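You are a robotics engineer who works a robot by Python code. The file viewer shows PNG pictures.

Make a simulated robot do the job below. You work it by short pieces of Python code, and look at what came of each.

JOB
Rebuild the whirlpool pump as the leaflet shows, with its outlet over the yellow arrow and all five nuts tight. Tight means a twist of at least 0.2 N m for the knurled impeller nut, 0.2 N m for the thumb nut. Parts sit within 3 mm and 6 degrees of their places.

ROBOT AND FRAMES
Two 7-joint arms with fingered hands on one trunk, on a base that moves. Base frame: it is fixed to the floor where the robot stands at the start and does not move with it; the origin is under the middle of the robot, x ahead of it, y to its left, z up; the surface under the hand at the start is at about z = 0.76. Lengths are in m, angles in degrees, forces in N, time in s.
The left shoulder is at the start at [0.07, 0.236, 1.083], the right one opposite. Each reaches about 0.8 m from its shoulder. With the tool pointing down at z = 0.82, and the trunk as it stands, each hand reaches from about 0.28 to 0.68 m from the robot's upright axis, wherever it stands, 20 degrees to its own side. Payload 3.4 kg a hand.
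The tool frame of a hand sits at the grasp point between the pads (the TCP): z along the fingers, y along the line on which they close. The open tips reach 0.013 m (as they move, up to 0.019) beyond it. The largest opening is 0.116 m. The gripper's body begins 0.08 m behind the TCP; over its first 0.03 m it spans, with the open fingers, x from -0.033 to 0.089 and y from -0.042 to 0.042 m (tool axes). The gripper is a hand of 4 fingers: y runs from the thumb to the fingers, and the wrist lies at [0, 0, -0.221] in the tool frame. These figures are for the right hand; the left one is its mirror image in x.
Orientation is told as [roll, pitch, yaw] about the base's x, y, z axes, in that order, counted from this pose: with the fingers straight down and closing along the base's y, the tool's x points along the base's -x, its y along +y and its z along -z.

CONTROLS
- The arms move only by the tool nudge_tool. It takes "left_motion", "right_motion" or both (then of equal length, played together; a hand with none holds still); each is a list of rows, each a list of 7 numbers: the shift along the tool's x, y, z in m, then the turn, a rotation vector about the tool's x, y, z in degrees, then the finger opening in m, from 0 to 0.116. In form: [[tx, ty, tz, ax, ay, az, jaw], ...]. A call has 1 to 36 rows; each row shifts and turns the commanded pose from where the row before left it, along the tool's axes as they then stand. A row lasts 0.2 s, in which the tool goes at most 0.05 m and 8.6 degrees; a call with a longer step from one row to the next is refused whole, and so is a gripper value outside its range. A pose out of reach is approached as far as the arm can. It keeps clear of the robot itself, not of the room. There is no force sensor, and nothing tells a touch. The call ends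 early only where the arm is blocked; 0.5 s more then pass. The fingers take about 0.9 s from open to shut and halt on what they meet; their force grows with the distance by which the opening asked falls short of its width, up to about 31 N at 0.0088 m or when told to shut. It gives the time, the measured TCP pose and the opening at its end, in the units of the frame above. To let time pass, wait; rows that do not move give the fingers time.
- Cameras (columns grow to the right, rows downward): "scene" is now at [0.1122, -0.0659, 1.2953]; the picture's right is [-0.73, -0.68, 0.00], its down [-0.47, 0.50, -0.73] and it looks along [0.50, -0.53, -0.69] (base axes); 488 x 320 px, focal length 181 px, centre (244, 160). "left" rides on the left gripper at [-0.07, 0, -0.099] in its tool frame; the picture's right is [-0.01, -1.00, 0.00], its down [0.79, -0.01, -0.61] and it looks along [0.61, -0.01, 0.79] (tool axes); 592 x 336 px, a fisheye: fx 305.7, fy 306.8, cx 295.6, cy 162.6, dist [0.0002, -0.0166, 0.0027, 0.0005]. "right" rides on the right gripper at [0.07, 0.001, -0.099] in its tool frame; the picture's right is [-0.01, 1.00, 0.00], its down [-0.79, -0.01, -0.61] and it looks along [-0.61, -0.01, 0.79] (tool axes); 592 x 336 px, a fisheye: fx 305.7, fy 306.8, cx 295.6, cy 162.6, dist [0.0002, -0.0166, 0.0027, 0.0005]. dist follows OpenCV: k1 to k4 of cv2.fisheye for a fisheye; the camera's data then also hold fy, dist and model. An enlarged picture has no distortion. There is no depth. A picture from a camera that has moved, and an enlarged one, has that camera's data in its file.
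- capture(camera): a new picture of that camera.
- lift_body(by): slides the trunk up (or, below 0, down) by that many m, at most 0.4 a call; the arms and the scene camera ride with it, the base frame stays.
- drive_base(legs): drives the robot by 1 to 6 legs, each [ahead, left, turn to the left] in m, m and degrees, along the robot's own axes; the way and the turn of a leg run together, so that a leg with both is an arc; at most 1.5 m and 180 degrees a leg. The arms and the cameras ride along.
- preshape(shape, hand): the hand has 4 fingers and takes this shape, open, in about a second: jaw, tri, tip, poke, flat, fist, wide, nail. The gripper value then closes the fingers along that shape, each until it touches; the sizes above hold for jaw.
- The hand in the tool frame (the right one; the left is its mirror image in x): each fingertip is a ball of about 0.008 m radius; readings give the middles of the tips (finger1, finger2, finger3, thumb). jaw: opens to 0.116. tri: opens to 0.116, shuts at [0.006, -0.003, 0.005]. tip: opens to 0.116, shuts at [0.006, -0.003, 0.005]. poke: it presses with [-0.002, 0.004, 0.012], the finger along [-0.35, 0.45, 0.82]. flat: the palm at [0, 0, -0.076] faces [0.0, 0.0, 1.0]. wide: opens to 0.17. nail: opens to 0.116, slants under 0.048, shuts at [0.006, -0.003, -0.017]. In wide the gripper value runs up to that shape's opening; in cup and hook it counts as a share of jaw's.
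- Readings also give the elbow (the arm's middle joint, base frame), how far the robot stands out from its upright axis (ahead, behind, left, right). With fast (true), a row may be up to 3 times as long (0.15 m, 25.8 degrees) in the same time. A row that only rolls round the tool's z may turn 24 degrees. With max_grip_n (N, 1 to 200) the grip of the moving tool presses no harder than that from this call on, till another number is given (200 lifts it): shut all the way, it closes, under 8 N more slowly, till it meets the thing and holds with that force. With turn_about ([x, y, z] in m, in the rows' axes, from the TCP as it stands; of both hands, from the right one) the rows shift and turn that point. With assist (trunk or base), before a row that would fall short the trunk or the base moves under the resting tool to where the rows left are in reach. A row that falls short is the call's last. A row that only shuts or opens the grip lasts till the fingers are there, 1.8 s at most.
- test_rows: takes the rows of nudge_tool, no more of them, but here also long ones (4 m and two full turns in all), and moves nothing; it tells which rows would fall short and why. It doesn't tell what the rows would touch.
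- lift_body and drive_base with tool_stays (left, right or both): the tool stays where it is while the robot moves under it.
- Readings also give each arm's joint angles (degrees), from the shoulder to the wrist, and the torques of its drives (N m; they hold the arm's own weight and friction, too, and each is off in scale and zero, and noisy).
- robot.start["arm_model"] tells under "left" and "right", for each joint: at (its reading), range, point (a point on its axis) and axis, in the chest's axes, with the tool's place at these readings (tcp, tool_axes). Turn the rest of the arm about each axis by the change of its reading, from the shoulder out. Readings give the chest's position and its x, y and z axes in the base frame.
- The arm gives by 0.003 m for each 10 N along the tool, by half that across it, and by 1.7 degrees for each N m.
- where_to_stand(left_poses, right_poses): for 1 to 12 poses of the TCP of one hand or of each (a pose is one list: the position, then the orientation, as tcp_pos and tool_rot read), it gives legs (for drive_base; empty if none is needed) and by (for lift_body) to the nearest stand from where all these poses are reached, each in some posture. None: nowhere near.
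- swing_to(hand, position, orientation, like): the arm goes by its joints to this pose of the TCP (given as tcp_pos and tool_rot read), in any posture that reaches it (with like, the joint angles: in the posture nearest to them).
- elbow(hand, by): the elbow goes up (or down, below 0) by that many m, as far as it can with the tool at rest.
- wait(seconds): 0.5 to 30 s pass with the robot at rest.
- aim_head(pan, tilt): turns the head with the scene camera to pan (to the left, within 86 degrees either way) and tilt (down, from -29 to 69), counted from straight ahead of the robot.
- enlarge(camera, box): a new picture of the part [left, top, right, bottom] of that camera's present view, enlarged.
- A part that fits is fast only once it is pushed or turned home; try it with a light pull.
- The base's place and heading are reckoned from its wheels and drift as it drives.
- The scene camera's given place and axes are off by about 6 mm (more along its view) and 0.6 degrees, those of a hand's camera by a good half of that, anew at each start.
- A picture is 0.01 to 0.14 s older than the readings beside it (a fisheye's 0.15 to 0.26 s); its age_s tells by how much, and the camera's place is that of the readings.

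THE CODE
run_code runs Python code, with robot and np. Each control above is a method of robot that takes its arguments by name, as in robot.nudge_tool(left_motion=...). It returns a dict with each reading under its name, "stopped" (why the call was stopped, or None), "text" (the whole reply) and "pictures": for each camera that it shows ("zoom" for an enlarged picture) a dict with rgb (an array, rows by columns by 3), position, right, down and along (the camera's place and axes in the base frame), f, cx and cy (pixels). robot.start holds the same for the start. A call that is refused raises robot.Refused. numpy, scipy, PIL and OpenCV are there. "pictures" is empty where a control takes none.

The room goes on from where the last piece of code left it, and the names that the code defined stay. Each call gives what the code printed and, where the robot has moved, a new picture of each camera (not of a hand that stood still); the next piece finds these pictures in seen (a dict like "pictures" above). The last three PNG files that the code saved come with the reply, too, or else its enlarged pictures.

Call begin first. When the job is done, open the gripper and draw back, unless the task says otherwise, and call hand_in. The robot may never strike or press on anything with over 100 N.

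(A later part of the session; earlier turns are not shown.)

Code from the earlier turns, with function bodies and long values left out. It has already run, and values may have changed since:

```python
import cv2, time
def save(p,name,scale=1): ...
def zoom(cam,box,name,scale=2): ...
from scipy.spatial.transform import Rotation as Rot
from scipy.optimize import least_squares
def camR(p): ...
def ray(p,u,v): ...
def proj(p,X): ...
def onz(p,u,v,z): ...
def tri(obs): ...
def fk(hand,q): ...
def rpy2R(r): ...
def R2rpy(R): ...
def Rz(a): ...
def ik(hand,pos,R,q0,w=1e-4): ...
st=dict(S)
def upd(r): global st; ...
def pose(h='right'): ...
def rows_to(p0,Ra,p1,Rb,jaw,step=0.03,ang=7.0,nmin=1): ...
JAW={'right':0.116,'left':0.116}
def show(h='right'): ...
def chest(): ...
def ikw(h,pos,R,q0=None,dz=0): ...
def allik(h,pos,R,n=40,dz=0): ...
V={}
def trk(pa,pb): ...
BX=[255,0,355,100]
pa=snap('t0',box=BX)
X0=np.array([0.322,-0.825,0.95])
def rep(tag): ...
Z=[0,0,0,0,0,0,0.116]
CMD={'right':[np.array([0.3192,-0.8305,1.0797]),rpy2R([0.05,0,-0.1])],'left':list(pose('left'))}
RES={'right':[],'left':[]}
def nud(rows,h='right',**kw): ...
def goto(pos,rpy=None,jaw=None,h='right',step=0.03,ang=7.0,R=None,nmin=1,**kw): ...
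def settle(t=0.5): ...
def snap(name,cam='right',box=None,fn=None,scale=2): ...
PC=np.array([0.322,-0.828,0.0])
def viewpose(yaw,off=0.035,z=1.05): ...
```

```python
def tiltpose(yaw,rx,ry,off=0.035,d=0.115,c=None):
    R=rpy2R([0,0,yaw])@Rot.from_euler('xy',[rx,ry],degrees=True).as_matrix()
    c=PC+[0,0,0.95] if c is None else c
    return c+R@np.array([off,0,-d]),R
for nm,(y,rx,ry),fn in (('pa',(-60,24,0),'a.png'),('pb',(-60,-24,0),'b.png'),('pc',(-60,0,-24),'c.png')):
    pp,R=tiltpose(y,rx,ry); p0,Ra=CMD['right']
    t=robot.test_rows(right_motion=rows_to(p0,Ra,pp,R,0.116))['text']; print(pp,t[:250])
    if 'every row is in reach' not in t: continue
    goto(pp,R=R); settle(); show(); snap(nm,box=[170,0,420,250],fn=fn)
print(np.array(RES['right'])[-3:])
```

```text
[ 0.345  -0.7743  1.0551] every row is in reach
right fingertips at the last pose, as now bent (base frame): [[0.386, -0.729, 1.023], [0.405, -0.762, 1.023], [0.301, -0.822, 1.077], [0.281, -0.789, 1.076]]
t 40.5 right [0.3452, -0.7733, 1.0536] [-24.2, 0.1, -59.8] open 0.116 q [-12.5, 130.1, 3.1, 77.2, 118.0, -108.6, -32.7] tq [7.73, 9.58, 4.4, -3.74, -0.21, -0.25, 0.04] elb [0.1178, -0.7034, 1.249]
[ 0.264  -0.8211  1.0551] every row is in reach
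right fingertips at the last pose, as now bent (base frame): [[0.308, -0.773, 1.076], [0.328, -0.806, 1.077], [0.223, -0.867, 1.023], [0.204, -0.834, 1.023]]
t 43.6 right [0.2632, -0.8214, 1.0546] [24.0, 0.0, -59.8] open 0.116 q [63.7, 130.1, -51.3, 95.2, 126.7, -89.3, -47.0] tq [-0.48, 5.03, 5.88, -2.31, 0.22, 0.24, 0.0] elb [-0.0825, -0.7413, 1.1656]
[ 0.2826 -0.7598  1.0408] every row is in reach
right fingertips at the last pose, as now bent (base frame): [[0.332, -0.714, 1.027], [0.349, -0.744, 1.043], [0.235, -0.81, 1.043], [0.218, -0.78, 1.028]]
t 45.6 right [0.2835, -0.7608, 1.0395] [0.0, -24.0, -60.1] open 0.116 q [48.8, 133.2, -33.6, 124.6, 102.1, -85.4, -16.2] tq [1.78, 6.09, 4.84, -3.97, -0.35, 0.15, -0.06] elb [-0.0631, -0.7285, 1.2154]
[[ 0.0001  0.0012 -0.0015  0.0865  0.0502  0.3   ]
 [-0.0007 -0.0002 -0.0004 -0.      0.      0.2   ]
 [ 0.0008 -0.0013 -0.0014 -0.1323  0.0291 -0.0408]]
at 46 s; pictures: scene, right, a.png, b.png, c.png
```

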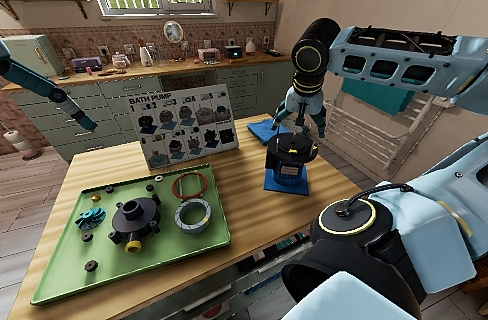

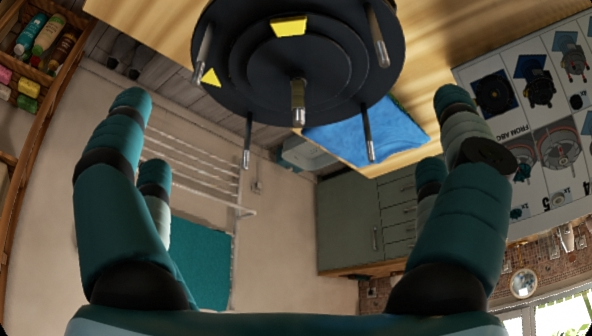

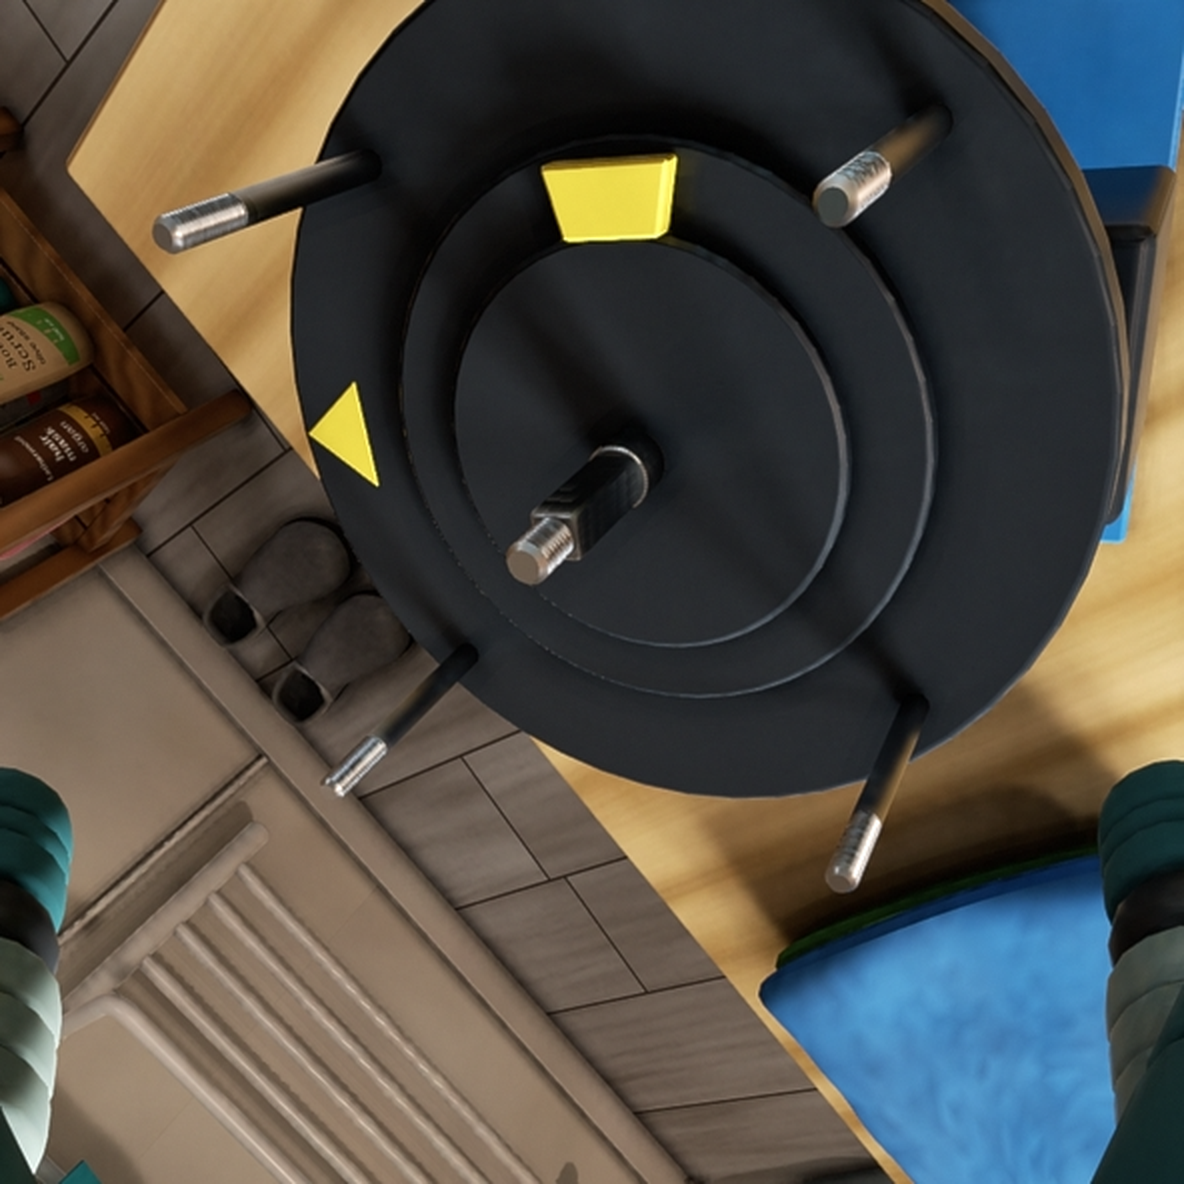

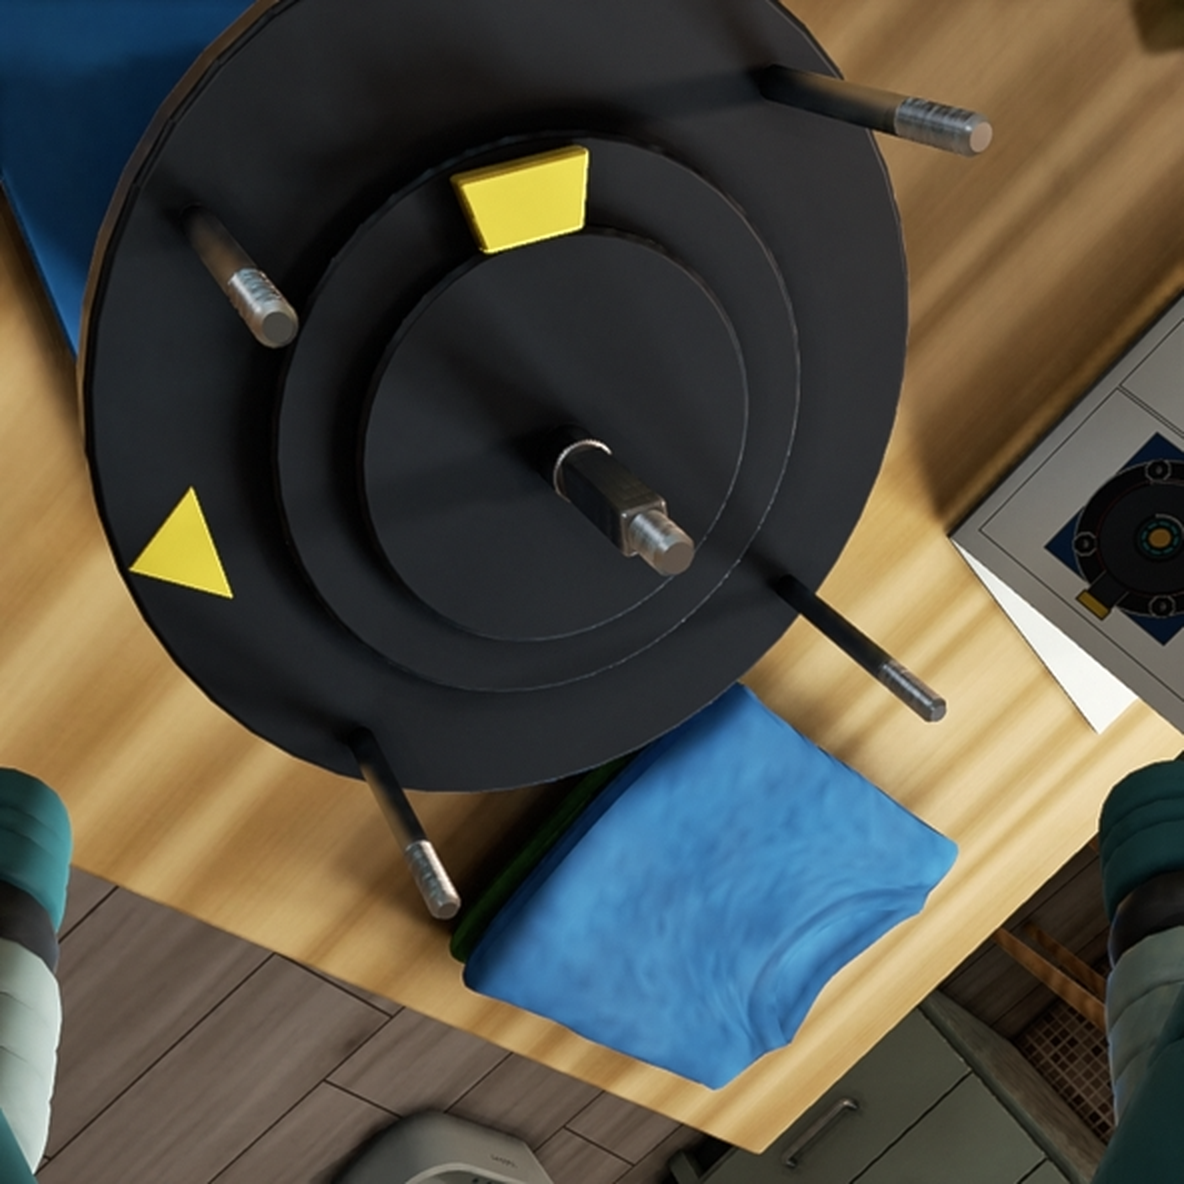

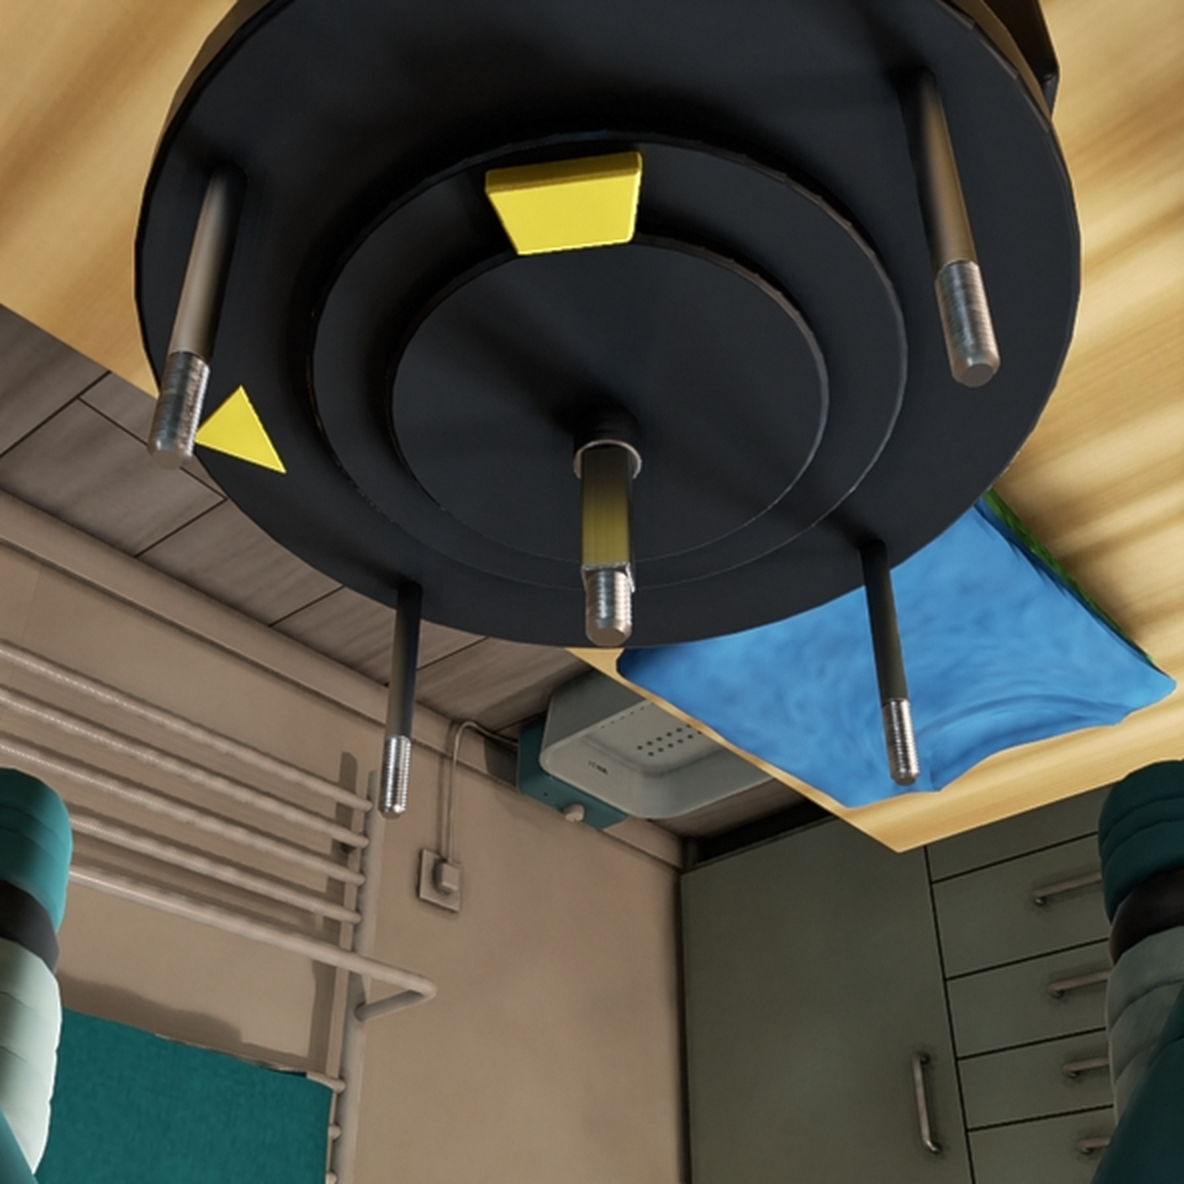

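```python
OBS={'p0':dict(W=(728,108),S=(142,598),E=(581,985),N=(1104,702),C=(637,641),tip=(313,106),cW=(432,142),cS=(331,236)),
'p90':dict(N=(653,53),W=(72,559),S=(528,960),E=(1049,675),C=(575,610),tip=(276,688),cW=(287,612),cS=(367,687)),
'p180':dict(E=(597,146),N=(42,620),W=(497,999),S=(996,723),C=(535,664),tip=(778,781),cW=(696,763),cS=(784,711)),
'p265':dict(S=(725,207),E=(110,614),N=(513,1013),W=(1031,783),C=(594,693),tip=(997,301),cW=(940,403),cS=(888,292)),
'p135':dict(N=(186,244),E=(963,347),W=(233,848),S=(793,901),C=(546,624),tip=(520,805),cW=(475,748),cS=(575,759)),
'pa':dict(W=(164,236),N=(833,204),S=(335,788),E=(841,880),C=(524,566),tip=(310,433),cW=(356,382),cS=(377,486)),
'pb':dict(W=(279,328),N=(980,136),S=(446,909),E=(936,711),C=(677,557),tip=(130,570),cW=(192,487),cS=(232,597)),
'pc':dict(W=(168,459),N=(976,375),S=(391,812),E=(905,779),C=(608,636),cW=(242,386),cS=(286,472))}
vs=list(OBS); names=list(OBS['p0'])
for v in vs:
    p=V[v]; print(v,p['f'],p['cx'],p['cy'],p['tcp'][1].T@(p['position']-p['cmd'][0]),Rot.from_matrix(p['tcp'][1].T@camR(p)).as_rotvec(degrees=True))
Rhe0=Rot.from_matrix(np.array([V[v]['tcp'][1].T@camR(V[v]) for v in vs])).mean().as_matrix(); the0=np.array([0.07,0.001,-0.099])
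def setcam(p,t,R,the,Rhe):
    q=dict(p); Rc=R@Rhe; q['position']=t+R@the; q['right'],q['down'],q['along']=Rc.T; return q
def tpos(p): return 0.65*p['cmd'][0]+0.35*p['tcp'][0]
X0=np.array([tri([(V[v],OBS[v][n][0]/2,OBS[v][n][1]/2) for v in vs if n in OBS[v]])[0] for n in names])
def unpack(x):
    the=the0+x[:3]; Rhe=Rhe0@Rot.from_rotvec(x[3:6]).as_matrix(); X=x[6:6+3*len(names)].reshape(-1,3); D=x[6+3*len(names):].reshape(-1,6); return the,Rhe,X,D
def fres(x):
    the,Rhe,X,D=unpack(x); r=[]
    for i,v in enumerate(vs):
        p=V[v]; q=setcam(p,tpos(p)+D[i,:3],Rot.from_rotvec(D[i,3:]).as_matrix()@p['tcp'][1],the,Rhe)
        for j,n in enumerate(names):
            if n in OBS[v]: r+=list((proj(q,X[j])[0]-np.array(OBS[v][n])/2)/0.6)
    r+=list(D[:,:3].ravel()/0.0005)+list(D[:,3:].ravel()/np.radians(0.08))+list(x[:3]/0.004)+list(x[3:6]/np.radians(0.5))
    return np.array(r)
s=least_squares(fres,np.r_[np.zeros(6),X0.ravel(),np.zeros(6*len(vs))],x_scale=1e-3)
the,Rhe,X,D=unpack(s.x); print('cost',s.cost,'the',the,'drot',np.degrees(s.x[3:6]))
print('sd',np.sqrt(np.diag(np.linalg.inv(s.jac.T@s.jac)))[:6])
PT=dict(zip(names,X))
for n in names: d=PT[n]-PT['C']; print(n,PT[n],'r',np.hypot(*d[:2]).round(4),'ang',np.degrees(np.arctan2(d[1],d[0])).round(2))
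print(np.c_[D[:,:3]*1000,np.degrees(D[:,3:])]); print(np.abs(s.fun[:126]).max()*0.6, s.fun[:126].std()*0.6)
```

```text
p0 610.1 297.5 392.8 [ 0.0693  0.0005 -0.0983] [-29.1384 -29.5911  87.0346]
p90 610.1 297.5 392.8 [ 0.0713  0.0008 -0.0985] [-29.1722 -29.2472  87.2126]
p180 610.1 297.5 392.8 [ 0.0703 -0.0001 -0.0981] [-29.148  -29.1572  87.1807]
p265 610.1 297.5 392.8 [ 0.0692  0.0008 -0.0985] [-29.1755 -29.3858  86.9614]
p135 610.1 297.5 392.8 [ 0.0709  0.0007 -0.0979] [-29.1125 -29.4089  87.171 ]
pa 610.1 297.5 392.8 [ 0.0717  0.0015 -0.0984] [-29.2861 -29.3303  86.8673]
pb 610.1 297.5 392.8 [ 0.069  0.    -0.099] [-29.2692 -29.4363  86.9877]
pc 610.1 297.5 392.8 [ 0.0707 -0.0002 -0.0973] [-29.0633 -29.3547  87.0044]
cost 27.61195702552597 the [ 0.0687  0.0022 -0.1003] drot [-0.2847 -0.0891 -0.1683]
sd [0.0016 0.0005 0.0031 0.0013 0.0023 0.0027]
W [ 0.2438 -0.8097  0.9839] r 0.0769 ang 172.47
S [ 0.31   -0.8962  0.9834] r 0.077 ang -97.51
E [ 0.3964 -0.8299  0.9835] r 0.077 ang -7.54
N [ 0.3302 -0.7434  0.9839] r 0.077 ang 82.44
C [ 0.32   -0.8198  0.9808] r 0.0 ang 0.0
tip [ 0.2519 -0.8721  0.9236] r 0.0859 ang -142.44
cW [ 0.2574 -0.8529  0.9235] r 0.0709 ang -152.13
cS [ 0.2718 -0.8719  0.9236] r 0.071 ang -132.75
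[[ 0.1238 -0.1291 -0.1896 -0.0028  0.0451  0.011 ]
 [ 0.3871  0.0238  0.4903  0.0585 -0.0169 -0.0781]
 [ 0.3973 -0.2256 -0.1816 -0.0284 -0.0459 -0.0203]
 [-0.078   0.4382  0.1189  0.0583  0.0034  0.011 ]
 [-0.2084 -0.2828 -0.2243  0.0121  0.0215 -0.0429]
 [-0.0503  0.5285  0.0995 -0.0403 -0.045   0.0422]
 [-0.0428  0.1234 -0.1031  0.0064 -0.0494  0.0269]
 [-0.5286 -0.4763 -0.0102 -0.0665  0.0873  0.0316]]
1.4707016787475027 0.3384073351629422
at 46 s; pictures: none, as the robot has not moved
```

```python
HE={'right':(the.copy(),Rhe.copy())}
VC={v:setcam(V[v],tpos(V[v])+D[i,:3],Rot.from_rotvec(D[i,3:]).as_matrix()@V[v]['tcp'][1],the,Rhe) for i,v in enumerate(vs)}
def cal(p): return setcam(p,tpos(p),p['tcp'][1],*HE[p['cam']])
def fitcirc(obs,c0,fixc=True,r0=0.04,sc=2):
    def f(x):
        c=c0[:2] if fixc else x[2:4]
        return [np.linalg.norm(onz(p,u/sc,v/sc,x[0])[:2]-c)-x[1] for p,u,v in obs]
    s=least_squares(f,[c0[2],r0]+([] if fixc else list(c0[:2])),x_scale=1e-3); return s.x,np.abs(s.fun).max()
C0=PT['C']
def mk(d): return [(VC[v],*uv) for v,l in d.items() for uv in l]
print('inner',fitcirc(mk({'p0':[(414,480),(846,490),(628,691)],'p180':[(333,505),(762,510),(548,705)],'pc':[(392,395),(828,385),(610,560)],'pa':[(456,400),(848,470),(680,646)]}),C0))
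print('outer',fitcirc(mk({'p0':[(338,470),(922,480),(625,738)],'p180':[(258,480),(835,480),(545,750)],'pa':[(402,380),(936,460),(700,697)]}),C0))
print('plate',fitcirc(mk({'p0':[(179,390),(1083,380),(615,829)],'p180':[(98,400),(990,410),(555,841)],'pa':[(293,300),(735,797)]}),C0))
def T(d,sc=2):
    X,e=tri([(VC[v],uv[0]/sc,uv[1]/sc) for v,uv in d.items()]); dd=X-C0; return X,round(np.hypot(*dd[:2]),4),round(np.degrees(np.arctan2(dd[1],dd[0])),1),round(max(e),4)
print('key outW',T({'p0':(834,286),'p180':(387,712),'pb':(457,187),'p265':(773,720)}))
print('key outN',T({'p0':(900,395),'p180':(308,634),'pb':(588,154),'p265':(678,768)}))
print('key inW',T({'p0':(787,343),'p180':(419,676),'pb':(486,252),'pc':(519,255)}))
print('key inN',T({'p0':(841,421),'p180':(356,613),'pb':(584,228),'pc':(632,241)}))
print('thread start N',T({'pc':(956,281),'p180':(80,565),'pb':(905,117),'p0':(1072,646)}))
print('shaft sq top',T({'pc':(608,578),'p180':(538,622),'pb':(645,529),'pa':(556,536)}))
print('shaft collar',T({'pc':(607,461),'p180':(544,547),'pb':(582,468),'pa':(618,476)}))
goto([0.30,-0.76,1.10],-30); goto([0.47,-0.52,0.98],-10); settle(); show(); p=snap('g0',box=[150,0,440,250],fn='a.png')
```

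```text
inner (array([0.9308, 0.0417]), np.float64(0.0007693308670168944))
outer (array([0.927 , 0.0568]), np.float64(0.0006963843643509535))
plate (array([0.9223, 0.0875]), np.float64(0.0002475025376988266))
key outW (array([ 0.2784, -0.7852,  0.9335]), np.float64(0.0541), np.float64(140.3), 0.0004)
key outN (array([ 0.2974, -0.7709,  0.9334]), np.float64(0.0539), np.float64(114.8), 0.0005)
key inW (array([ 0.2876, -0.7925,  0.9335]), np.float64(0.0423), np.float64(139.9), 0.0003)
key inN (array([ 0.3024, -0.7813,  0.9332]), np.float64(0.0423), np.float64(114.6), 0.0003)
thread start N (array([ 0.3301, -0.7434,  0.9659]), np.float64(0.077), np.float64(82.5), 0.0006)
shaft sq top (array([ 0.3203, -0.82  ,  0.9682]), np.float64(0.0003), np.float64(-37.3), 0.0003)
shaft collar (array([ 0.3201, -0.8199,  0.9403]), np.float64(0.0001), np.float64(-43.4), 0.0004)
t 51.6 right [0.4702, -0.5198, 0.9774] [-0.4, 0.0, -10.0] open 0.116 q [-40.0, 136.9, 37.9, 86.8, 124.8, -81.3, -48.1] tq [10.67, 4.13, 5.1, -3.8, -0.01, 0.0, -0.03] elb [0.1985, -0.6553, 1.2295]
at 52 s; pictures: scene, right, a.png
```

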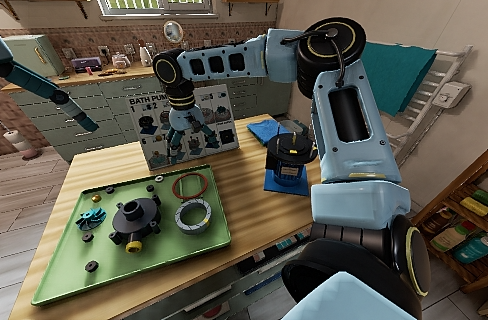

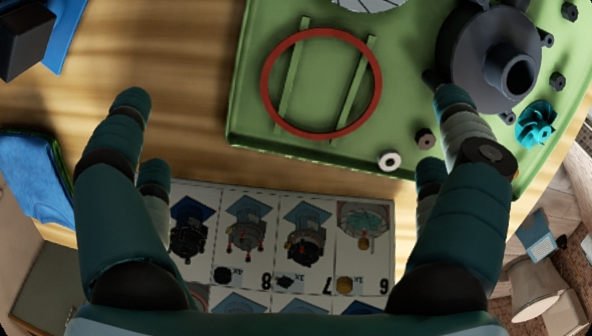

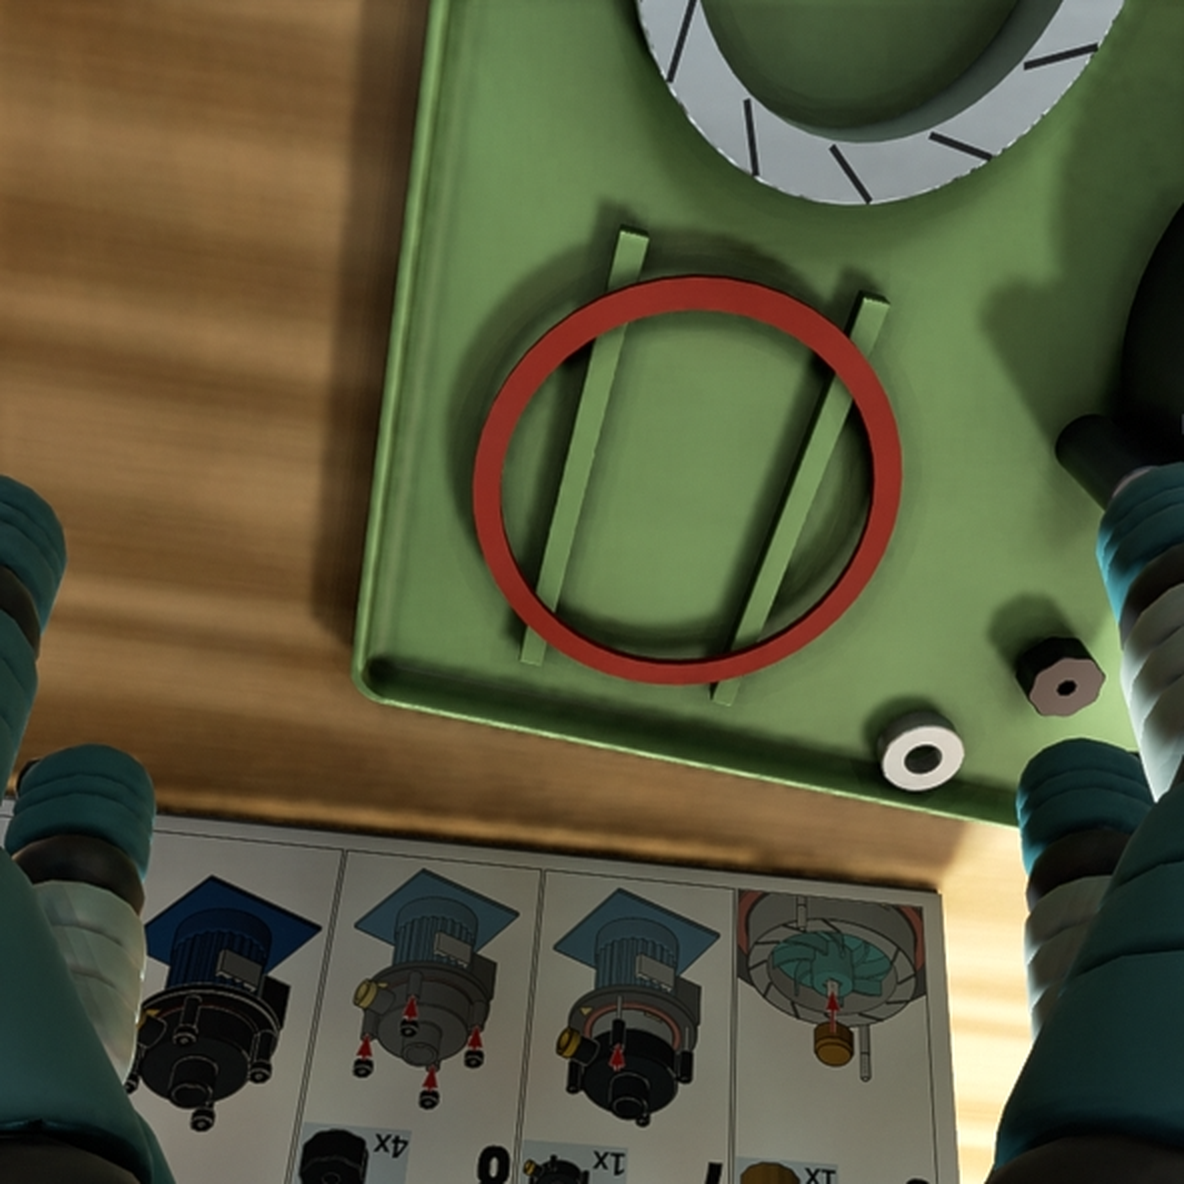

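```python
goto([0.44,-0.40,0.96],-70); settle(); show(); p=snap('g1',box=[150,0,440,250],fn='a.png')
goto([0.36,-0.46,0.94],0); settle(); show(); p=snap('g2',box=[150,0,440,250],fn='b.png')
print(np.array(RES['right'])[-4:])
```

```text
t 54.5 right [0.4404, -0.3999, 0.959] [0.1, -0.2, -69.6] open 0.116 q [-48.5, 144.9, 51.9, 93.8, 122.4, -78.7, 31.0] tq [11.51, 0.96, 5.13, -3.21, -0.03, -0.06, -0.06] elb [0.2281, -0.617, 1.2291]
t 58.3 right [0.3577, -0.4609, 0.9382] [-0.1, 0.0, 0.1] open 0.116 q [-44.7, 122.0, 53.7, 118.6, 111.3, -83.2, -30.8] tq [8.46, 3.92, 5.46, -2.67, -0.03, 0.0, -0.02] elb [0.181, -0.7038, 1.1876]
[[-0.001  -0.0003 -0.0007  0.     -0.      0.2   ]
 [ 0.0002  0.0001 -0.0027 -0.3766  0.1679  0.0003]
 [-0.001  -0.0001 -0.002  -0.247  -0.1974  0.4003]
 [-0.0022 -0.0009 -0.0019 -0.1    -0.0001  0.1   ]]
at 58 s; pictures: scene, right, a.png, b.png
```

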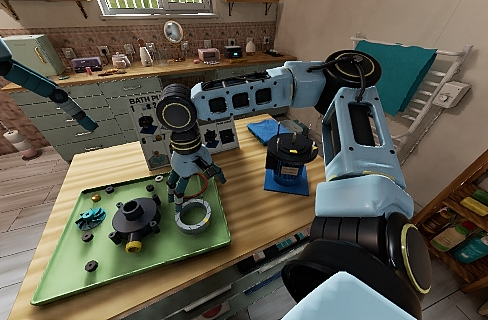

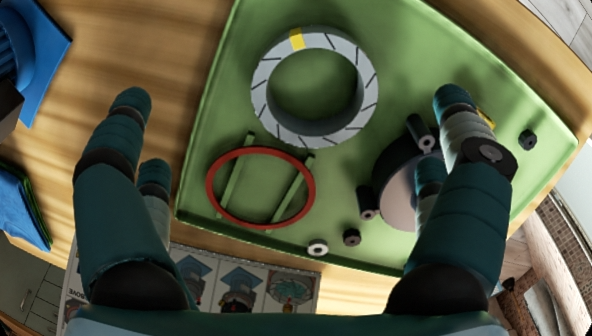

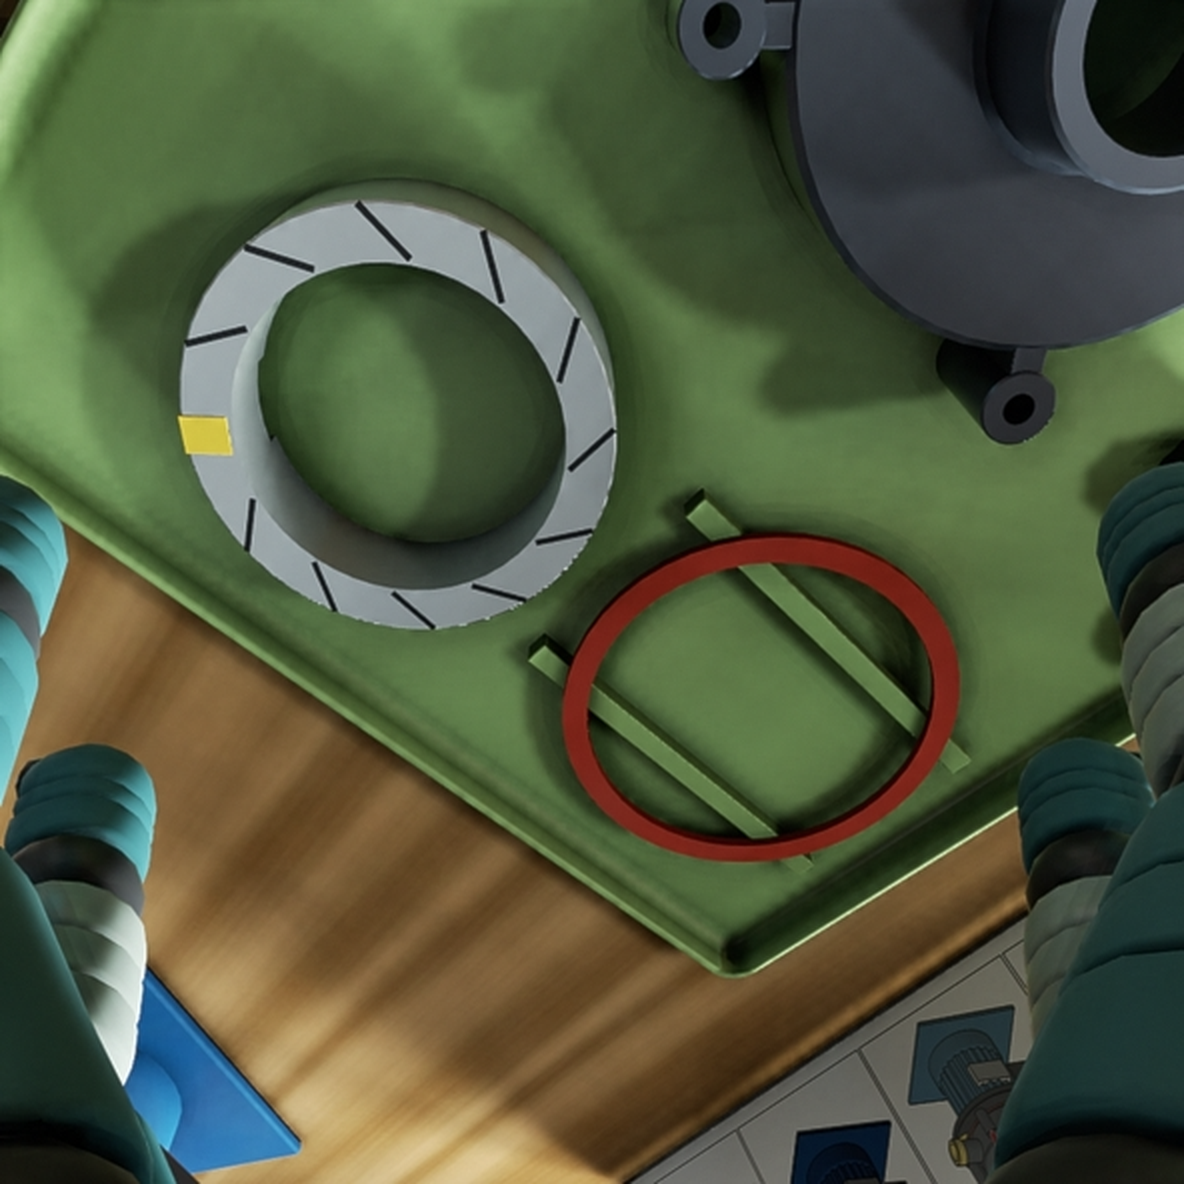

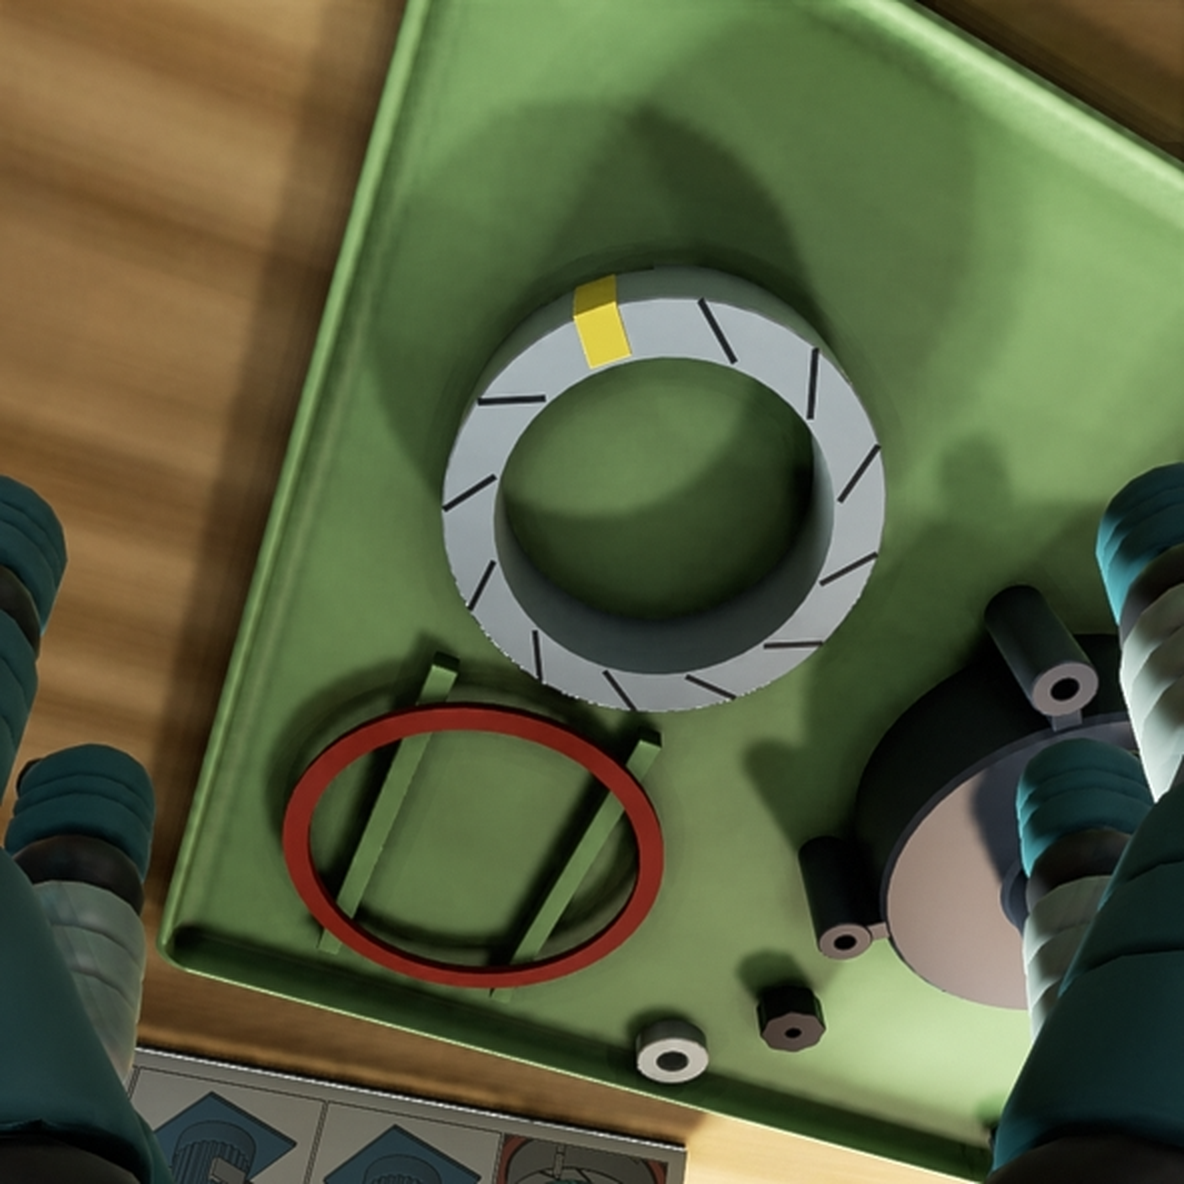

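```python
for v in ('g0','g1','g2'):
    p=V[v]; VC[v]=setcam(p,p['cmd'][0]+0.3*(p['tcp'][0]-p['cmd'][0])+0.7*np.array([-0.0008,-0.0002,-0.002]),p['tcp'][1],*HE['right'])
c0=np.array([0.53,-0.505,0.775])
print('gasket outer',fitcirc(mk({'g0':[(473,490),(902,465),(670,685),(560,645),(820,612)],'g1':[(563,715),(745,862),(960,685),(880,810)],'g2':[(283,845),(480,989),(664,855)]}),c0,False,0.06))
print('gasket inner',fitcirc(mk({'g0':[(500,490),(873,470),(705,310)],'g1':[(587,715),(932,690),(785,563)],'g2':[(309,845),(637,850),(470,730)]}),c0,False,0.06))
c0=np.array([0.40,-0.445,0.79])
print('diff outer',fitcirc(mk({'g0':[(860,205),(700,135),(1050,120)],'g1':[(180,385),(420,629),(617,440),(375,199)],'g2':[(443,510),(665,712),(885,500),(670,297)]}),c0,False,0.06))
print('diff inner',fitcirc(mk({'g0':[(860,142)],'g1':[(232,405),(420,590),(566,440),(375,263)],'g2':[(495,520),(665,673),(833,510),(665,357)]}),c0,False,0.06))
def T(d,sc=2):
    X,e=tri([(VC[v],uv[0]/sc,uv[1]/sc) for v,uv in d.items()]); return X,round(max(e),4)
print('mark',T({'g1':(205,435),'g2':(603,336)}))
print('spacer',T({'g0':(923,759),'g2':(672,1060)}))
print('nutD',T({'g0':(1067,687),'g2':(793,1033)}))
print('lug',T({'g1':(1018,409),'g2':(846,942)}),T({'g1':(722,24),'g2':(1065,689)}))
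print('rail a',T({'g0':(634,232),'g1':(537,653),'g2':(446,671)}),T({'g0':(531,664),'g2':(327,950)}))
print('rail b',T({'g0':(875,302),'g1':(694,508),'g2':(648,744)}),T({'g0':(721,704),'g1':(961,768)}))
print('tray corner',T({'g0':(360,692),'g1':(735,976),'g2':(163,958)}))
print('rim',onz(VC['g0'],430/2,10/2,0.775),onz(VC['g0'],372/2,520/2,0.775))
print('diff bottom',fitcirc(mk({'g1':[(420,541),(290,470),(530,500)],'g2':[(665,618),(560,585),(770,580)]}),np.array([0.40,-0.445,0.76]),False,0.04))
print('leaflet corner',T({'g0':(941,892),'g2':(686,1146)}))
```

```text
gasket outer (array([ 0.7785,  0.0652,  0.5359, -0.5039]), np.float64(0.0054236072732554985))
gasket inner (array([ 0.7771,  0.0573,  0.5369, -0.5036]), np.float64(0.0011382413876944858))
diff outer (array([ 0.7978,  0.0559,  0.4035, -0.4432]), np.float64(0.0010570802467975218))
diff inner (array([ 0.7983,  0.0427,  0.403 , -0.4432]), np.float64(0.0010682278773841009))
mark (array([ 0.3554, -0.4581,  0.7994]), 0.0007)
spacer (array([ 0.6547, -0.4291,  0.773 ]), 0.0004)
nutD (array([ 0.6233, -0.3833,  0.7831]), 0.0006)
lug (array([ 0.5422, -0.3792,  0.8101]), 0.0008) (array([ 0.4438, -0.3344,  0.8092]), 0.0006)
rail a (array([ 0.4593, -0.5068,  0.7743]), 0.0012) (array([ 0.59  , -0.5652,  0.7694]), 0.0005)
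rail b (array([ 0.4882, -0.4439,  0.7733]), 0.0007) (array([ 0.6152, -0.5013,  0.7746]), 0.0001)
tray corner (array([ 0.5845, -0.6249,  0.7788]), 0.0011)
rim [ 0.4022 -0.548   0.775 ] [ 0.525  -0.6025  0.775 ]
diff bottom (array([ 0.763 ,  0.0473,  0.4007, -0.441 ]), np.float64(0.0013006551325320179))
leaflet corner (array([ 0.7405, -0.4179,  0.7601]), 0.0)
at 58 s; pictures: none, as the robot has not moved
```

```python
r=upd(robot.preshape(shape='wide',hand='right')); print(st['right_opening'],st['right_fingertips'])
for j in (0.14,0.125):
    nud([[0,0,0,0,0,0,j]]); print(st['right_opening'],st['right_fingertips'])
nud([[0,0,0,0,0,0,0.14]])
def test(pos,rpy,h='right',R=None):
    p0,Ra=CMD[h]; Rb=R if R is not None else rpy2R(rpy if np.ndim(rpy) else [0,0,rpy])
    rows=rows_to(p0,Ra,np.array(pos,float),Rb,JAW[h]); t=robot.test_rows(**{h+'_motion':rows[:36]})['text']; print(t[:700]); return 'every row is in reach' in t
test([0.5369,-0.5036,0.78],-24.1); show()
```

```text
0.1691 [[0.0187, 0.0931, -0.013], [-0.0188, 0.0932, -0.0123], [-0.0201, -0.0941, -0.0129], [0.019, -0.0924, -0.0132]]
0.1407 [[0.0196, 0.0797, -0.0029], [-0.0183, 0.0791, -0.003], [-0.0197, -0.0795, -0.0029], [0.0195, -0.0792, -0.0026]]
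0.1245 [[0.0192, 0.0701, 0.002], [-0.0193, 0.0701, 0.002], [-0.0189, -0.0705, 0.0031], [0.0185, -0.0697, 0.0024]]
right hand would fall short: row 9 (row 9: joint 1, 2 at its end (1 is at the shoulder); short by 0.027 m and 3.0 degrees; another posture of the arm reaches the last pose; with assist the robot looks for a place from which the rows are in reach)
right fingertips at the last pose, as now bent (base frame): [[0.55, -0.425, 0.781], [0.585, -0.44, 0.781], [0.522, -0.583, 0.781], [0.487, -0.568, 0.782]]
t 62.3 right [0.3577, -0.4609, 0.9381] [-0.1, 0.0, 0.1] open 0.1385 q [-44.7, 122.1, 53.7, 118.6, 111.3, -83.2, -30.8] tq [8.48, 3.47, 5.53, -2.65, 0.04, -0.03, -0.04] elb [0.181, -0.7038, 1.1876]
at 62 s; pictures: scene, right
```

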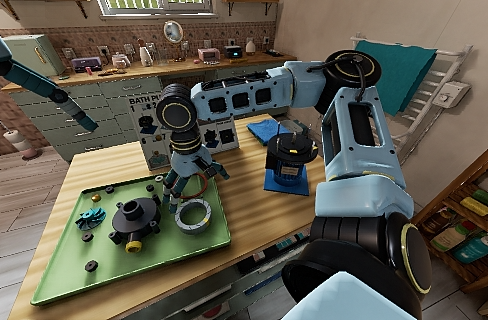

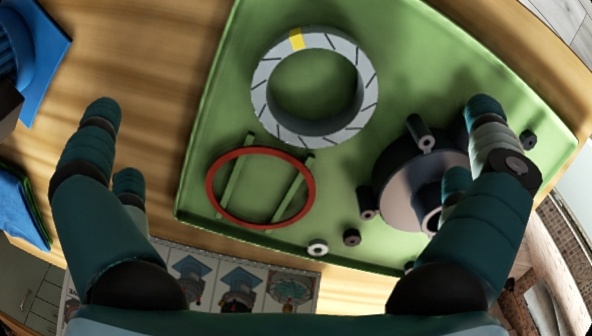

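```python
def fkw(h,q):
    c,C=chest(); p,R,pts=fk(h,q); return C@p+c,C@R,[C@a+c for a in pts]
A=[0.44,-0.52,1.07]
qa,e,el=ikw('right',A,rpy2R([0,0,-24])); print(qa,e,el)
for q0 in ([95,55,-100,80,90,-90,-40],[110,55,-120,80,90,-90,-40],[130,50,-135,80,110,-90,-40]):
    qb,e,el=ikw('right',A,rpy2R([0,0,-24]),np.array(q0,float)); print(qb.round(),e,el)
    for t in np.linspace(0,1,7):
        p,R,pts=fkw('right',qa+(qb-qa)*t); print('   ',p,R[:,2],pts[3])
    q=qb
    for P in ([0.537,-0.504,0.9],[0.537,-0.504,0.78]):
        q,e,el=ikw('right',P,rpy2R([0,0,-24]),q); print('  ->',q.round(),round(e,4),el)
    q=qb
    for t in np.linspace(0,1,6)[1:]:
        q,e,el=ikw('right',np.array(A)*(1-t)+t*np.array([0.32,-0.82,1.04]),rpy2R([0,0,-24]),q); print('  =>',q.round(),round(e,4),el)
```

```text
[ -39.8844  131.0097   56.6644   84.6527  119.8094 -100.2053  -29.7341] 6.829799240746714e-08 [ 0.1865 -0.6751  1.2235]
[ 115.   53.  -88.   85.  104. -114.  -24.] 2.725912474099597e-08 [ 0.2168 -0.683   1.1628]
    [ 0.44 -0.52  1.07] [ 0. -0. -1.] [ 0.1865 -0.6751  1.2235]
    [ 0.4096 -0.6594  1.0967] [ 0.0799  0.031  -0.9963] [ 0.1118 -0.7286  1.2143]
    [ 0.3731 -0.729   1.0629] [ 0.098   0.1864 -0.9776] [ 0.0702 -0.7631  1.1618]
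    [ 0.374  -0.7166  1.0104] [ 0.0603  0.3613 -0.9305] [ 0.0794 -0.7727  1.1012]
    [ 0.4033 -0.6478  0.9899] [-0.0288  0.4257 -0.9044] [ 0.1294 -0.7579  1.0712]
    [ 0.4295 -0.5684  1.0141] [-0.083  0.301 -0.95 ] [ 0.1876 -0.7249  1.0935]
    [ 0.44 -0.52  1.07] [ 0. -0. -1.] [ 0.2168 -0.683   1.1628]
  -> [ 97.  42. -95.  67.  95. -92. -35.] 0.0 [ 0.2633 -0.6376  1.1073]
  -> [ 86.  41. -98.  64.  92. -79. -35.] 0.0 [ 0.2667 -0.6321  1.0603]
  => [ 121.   64.  -94.   90.  104. -114.  -30.] 0.0 [ 0.1784 -0.7197  1.1552]
  => [ 131.   74. -103.   93.  103. -115.  -37.] 0.0 [ 0.1395 -0.7456  1.1451]
  => [ 159.   80. -133.   93.  102. -115.  -47.] 0.0 [ 0.1008 -0.7617  1.14  ]
  => [ 170.   80. -147.   84.   99. -115.  -59.] 0.022 [ 0.093  -0.7638  1.1401]
  => [ 170.   81. -147.   71.   92. -115.  -74.] 0.0407 [ 0.0922 -0.7656  1.1329]
[ 128.   52. -106.   85.  112. -107.  -26.] 2.6408864773544933e-08 [ 0.2017 -0.6826  1.1928]
    [ 0.44 -0.52  1.07] [ 0. -0. -1.] [ 0.1865 -0.6751  1.2235]
    [ 0.4085 -0.663   1.0945] [ 0.0845  0.0518 -0.9951] [ 0.1074 -0.7302  1.2145]
    [ 0.3741 -0.7272  1.0541] [ 0.1088  0.2387 -0.965 ] [ 0.0659 -0.7648  1.1584]
    [ 0.3812 -0.7011  1.0001] [ 0.0645  0.4316 -0.8998] [ 0.0806 -0.7727  1.0976]
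    [ 0.4117 -0.6205  0.9854] [-0.0415  0.4851 -0.8734] [ 0.1353 -0.7555  1.0758]
    [ 0.4327 -0.5442  1.0134] [-0.0965  0.3288 -0.9395] [ 0.1894 -0.7218  1.1123]
    [ 0.44 -0.52  1.07] [ 0. -0. -1.] [ 0.2017 -0.6826  1.1928]
  -> [ 106.   41. -111.   67.  105.  -86.  -36.] 0.0 [ 0.2612 -0.6331  1.1356]
  -> [  94.   39. -114.   64.  103.  -72.  -36.] 0.0 [ 0.2709 -0.6256  1.0871]
  => [ 134.   63. -110.   90.  110. -109.  -31.] 0.0 [ 0.1668 -0.7188  1.1777]
  => [ 137.   73. -111.   93.  105. -113.  -38.] 0.0 [ 0.1359 -0.7454  1.152 ]
  => [ 160.   80. -134.   93.  102. -115.  -47.] 0.0 [ 0.1007 -0.7616  1.1404]
  => [ 170.   80. -147.   84.   99. -115.  -59.] 0.022 [ 0.093  -0.7638  1.1401]
  => [ 170.   81. -147.   71.   92. -115.  -74.] 0.0407 [ 0.0922 -0.7656  1.1329]
[ 142.   48. -127.   85.  121.  -99.  -31.] 1.7281276762322277e-08 [ 0.1836 -0.6728  1.2295]
    [ 0.44 -0.52  1.07] [ 0. -0. -1.] [ 0.1865 -0.6751  1.2235]
    [ 0.4071 -0.667   1.0891] [ 0.0874  0.0882 -0.9923] [ 0.1024 -0.7333  1.2121]
    [ 0.3771 -0.7203  1.0386] [ 0.1157  0.3215 -0.9398] [ 0.0636 -0.7677  1.1493]
    [ 0.3926 -0.6715  0.9847] [ 0.0514  0.5318 -0.8453] [ 0.0885 -0.7713  1.0887]
    [ 0.4212 -0.5749  0.9791] [-0.0839  0.5586 -0.8252] [ 0.1503 -0.7484  1.0801]
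    [ 0.4342 -0.5072  1.01  ] [-0.1306  0.3546 -0.9258] [ 0.1966 -0.7113  1.1365]
    [ 0.44 -0.52  1.07] [ 0. -0. -1.] [ 0.1836 -0.6728  1.2295]
  -> [ 116.   37. -129.   67.  118.  -79.  -39.] 0.0 [ 0.2588 -0.6201  1.1668]
  -> [ 103.   35. -131.   64.  116.  -66.  -38.] 0.0 [ 0.2754 -0.6112  1.1154]
  => [ 147.   59. -129.   90.  116. -103.  -34.] 0.0 [ 0.1533 -0.7128  1.206 ]
  => [ 154.   70. -132.   93.  110. -108.  -40.] 0.0 [ 0.1237 -0.7422  1.1768]
  => [ 165.   79. -140.   93.  103. -114.  -47.] 0.0 [ 0.098  -0.7612  1.1456]
  => [ 170.   80. -147.   84.   99. -115.  -59.] 0.022 [ 0.093  -0.7638  1.1401]
  => [ 170.   81. -147.   71.   92. -115.  -74.] 0.0407 [ 0.0922 -0.7656  1.1329]
at 62 s; pictures: none, as the robot has not moved
```

```python
for dz in (0.12,0.17,0.22):
  for P in ([0.32,-0.82,0.93],[0.32,-0.82,1.05],[0.396,-0.83,1.0],[0.31,-0.896,1.0]):
    sols=[s for s in allik('right',P,rpy2R([0,0,-52]),n=30,dz=dz) if s[0][1]<90 and s[0][5]<0 and s[0][2]<60]
    print(dz,P,[(s[0].round().tolist(),s[1].round(2).tolist(),round(s[2])) for s in sols[:2]])
```

```text
0.12 [0.32, -0.82, 0.93] [([-8.0, 50.0, 39.0, 94.0, 48.0, -115.0, -53.0], [0.05, -0.72, 1.04], 0)]
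0.12 [0.32, -0.82, 1.05] [([-31.0, 74.0, 57.0, 93.0, 76.0, -115.0, -42.0], [0.04, -0.77, 1.15], 0)]
0.12 [0.396, -0.83, 1.0] [([91.0, 88.0, -87.0, 74.0, 89.0, -93.0, -44.0], [0.1, -0.77, 1.2], 22), ([73.0, 88.0, -69.0, 74.0, 88.0, -94.0, -44.0], [0.1, -0.77, 1.2], 21)]
0.12 [0.31, -0.896, 1.0] [([-9.0, 66.0, 45.0, 78.0, 56.0, -115.0, -62.0], [0.06, -0.76, 1.11], 0)]
0.17 [0.32, -0.82, 0.93] [([-8.0, 45.0, 37.0, 91.0, 43.0, -109.0, -56.0], [0.05, -0.71, 1.07], 6), ([1.0, 37.0, 41.0, 91.0, 30.0, -115.0, -65.0], [0.07, -0.68, 1.05], 0)]
0.17 [0.32, -0.82, 1.05] [([-28.0, 68.0, 50.0, 95.0, 72.0, -111.0, -43.0], [0.04, -0.77, 1.17], 4), ([-19.0, 65.0, 46.0, 95.0, 66.0, -115.0, -45.0], [0.05, -0.76, 1.15], 0)]
0.17 [0.396, -0.83, 1.0] [([136.0, 86.0, -145.0, 74.0, 95.0, -82.0, -44.0], [0.1, -0.77, 1.26], 2), ([53.0, 19.0, 57.0, 74.0, -38.0, -115.0, -100.0], [0.25, -0.59, 1.11], 0)]
0.17 [0.31, -0.896, 1.0] [([-29.0, 69.0, 47.0, 78.0, 68.0, -101.0, -58.0], [0.04, -0.77, 1.17], 14), ([-21.0, 66.0, 44.0, 78.0, 63.0, -104.0, -60.0], [0.04, -0.76, 1.16], 11)]
0.22 [0.32, -0.82, 0.93] [([-28.0, 62.0, 27.0, 87.0, 66.0, -85.0, -46.0], [0.02, -0.75, 1.19], 30), ([-4.0, 37.0, 37.0, 87.0, 33.0, -105.0, -62.0], [0.05, -0.68, 1.09], 10)]
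0.22 [0.32, -0.82, 1.05] [([-34.0, 67.0, 47.0, 95.0, 71.0, -102.0, -43.0], [0.02, -0.77, 1.22], 13), ([-54.0, 72.0, 58.0, 95.0, 80.0, -94.0, -41.0], [0.02, -0.77, 1.25], 12)]
0.22 [0.396, -0.83, 1.0] [([37.0, 84.0, -47.0, 72.0, 89.0, -80.0, -45.0], [0.1, -0.77, 1.28], 35), ([32.0, 84.0, -40.0, 72.0, 88.0, -80.0, -45.0], [0.1, -0.77, 1.27], 35)]
0.22 [0.31, -0.896, 1.0] [([-33.0, 69.0, 40.0, 75.0, 72.0, -91.0, -58.0], [0.03, -0.77, 1.22], 24), ([-9.0, 56.0, 40.0, 75.0, 49.0, -105.0, -65.0], [0.06, -0.74, 1.16], 10)]
at 62 s; pictures: none, as the robot has not moved
```

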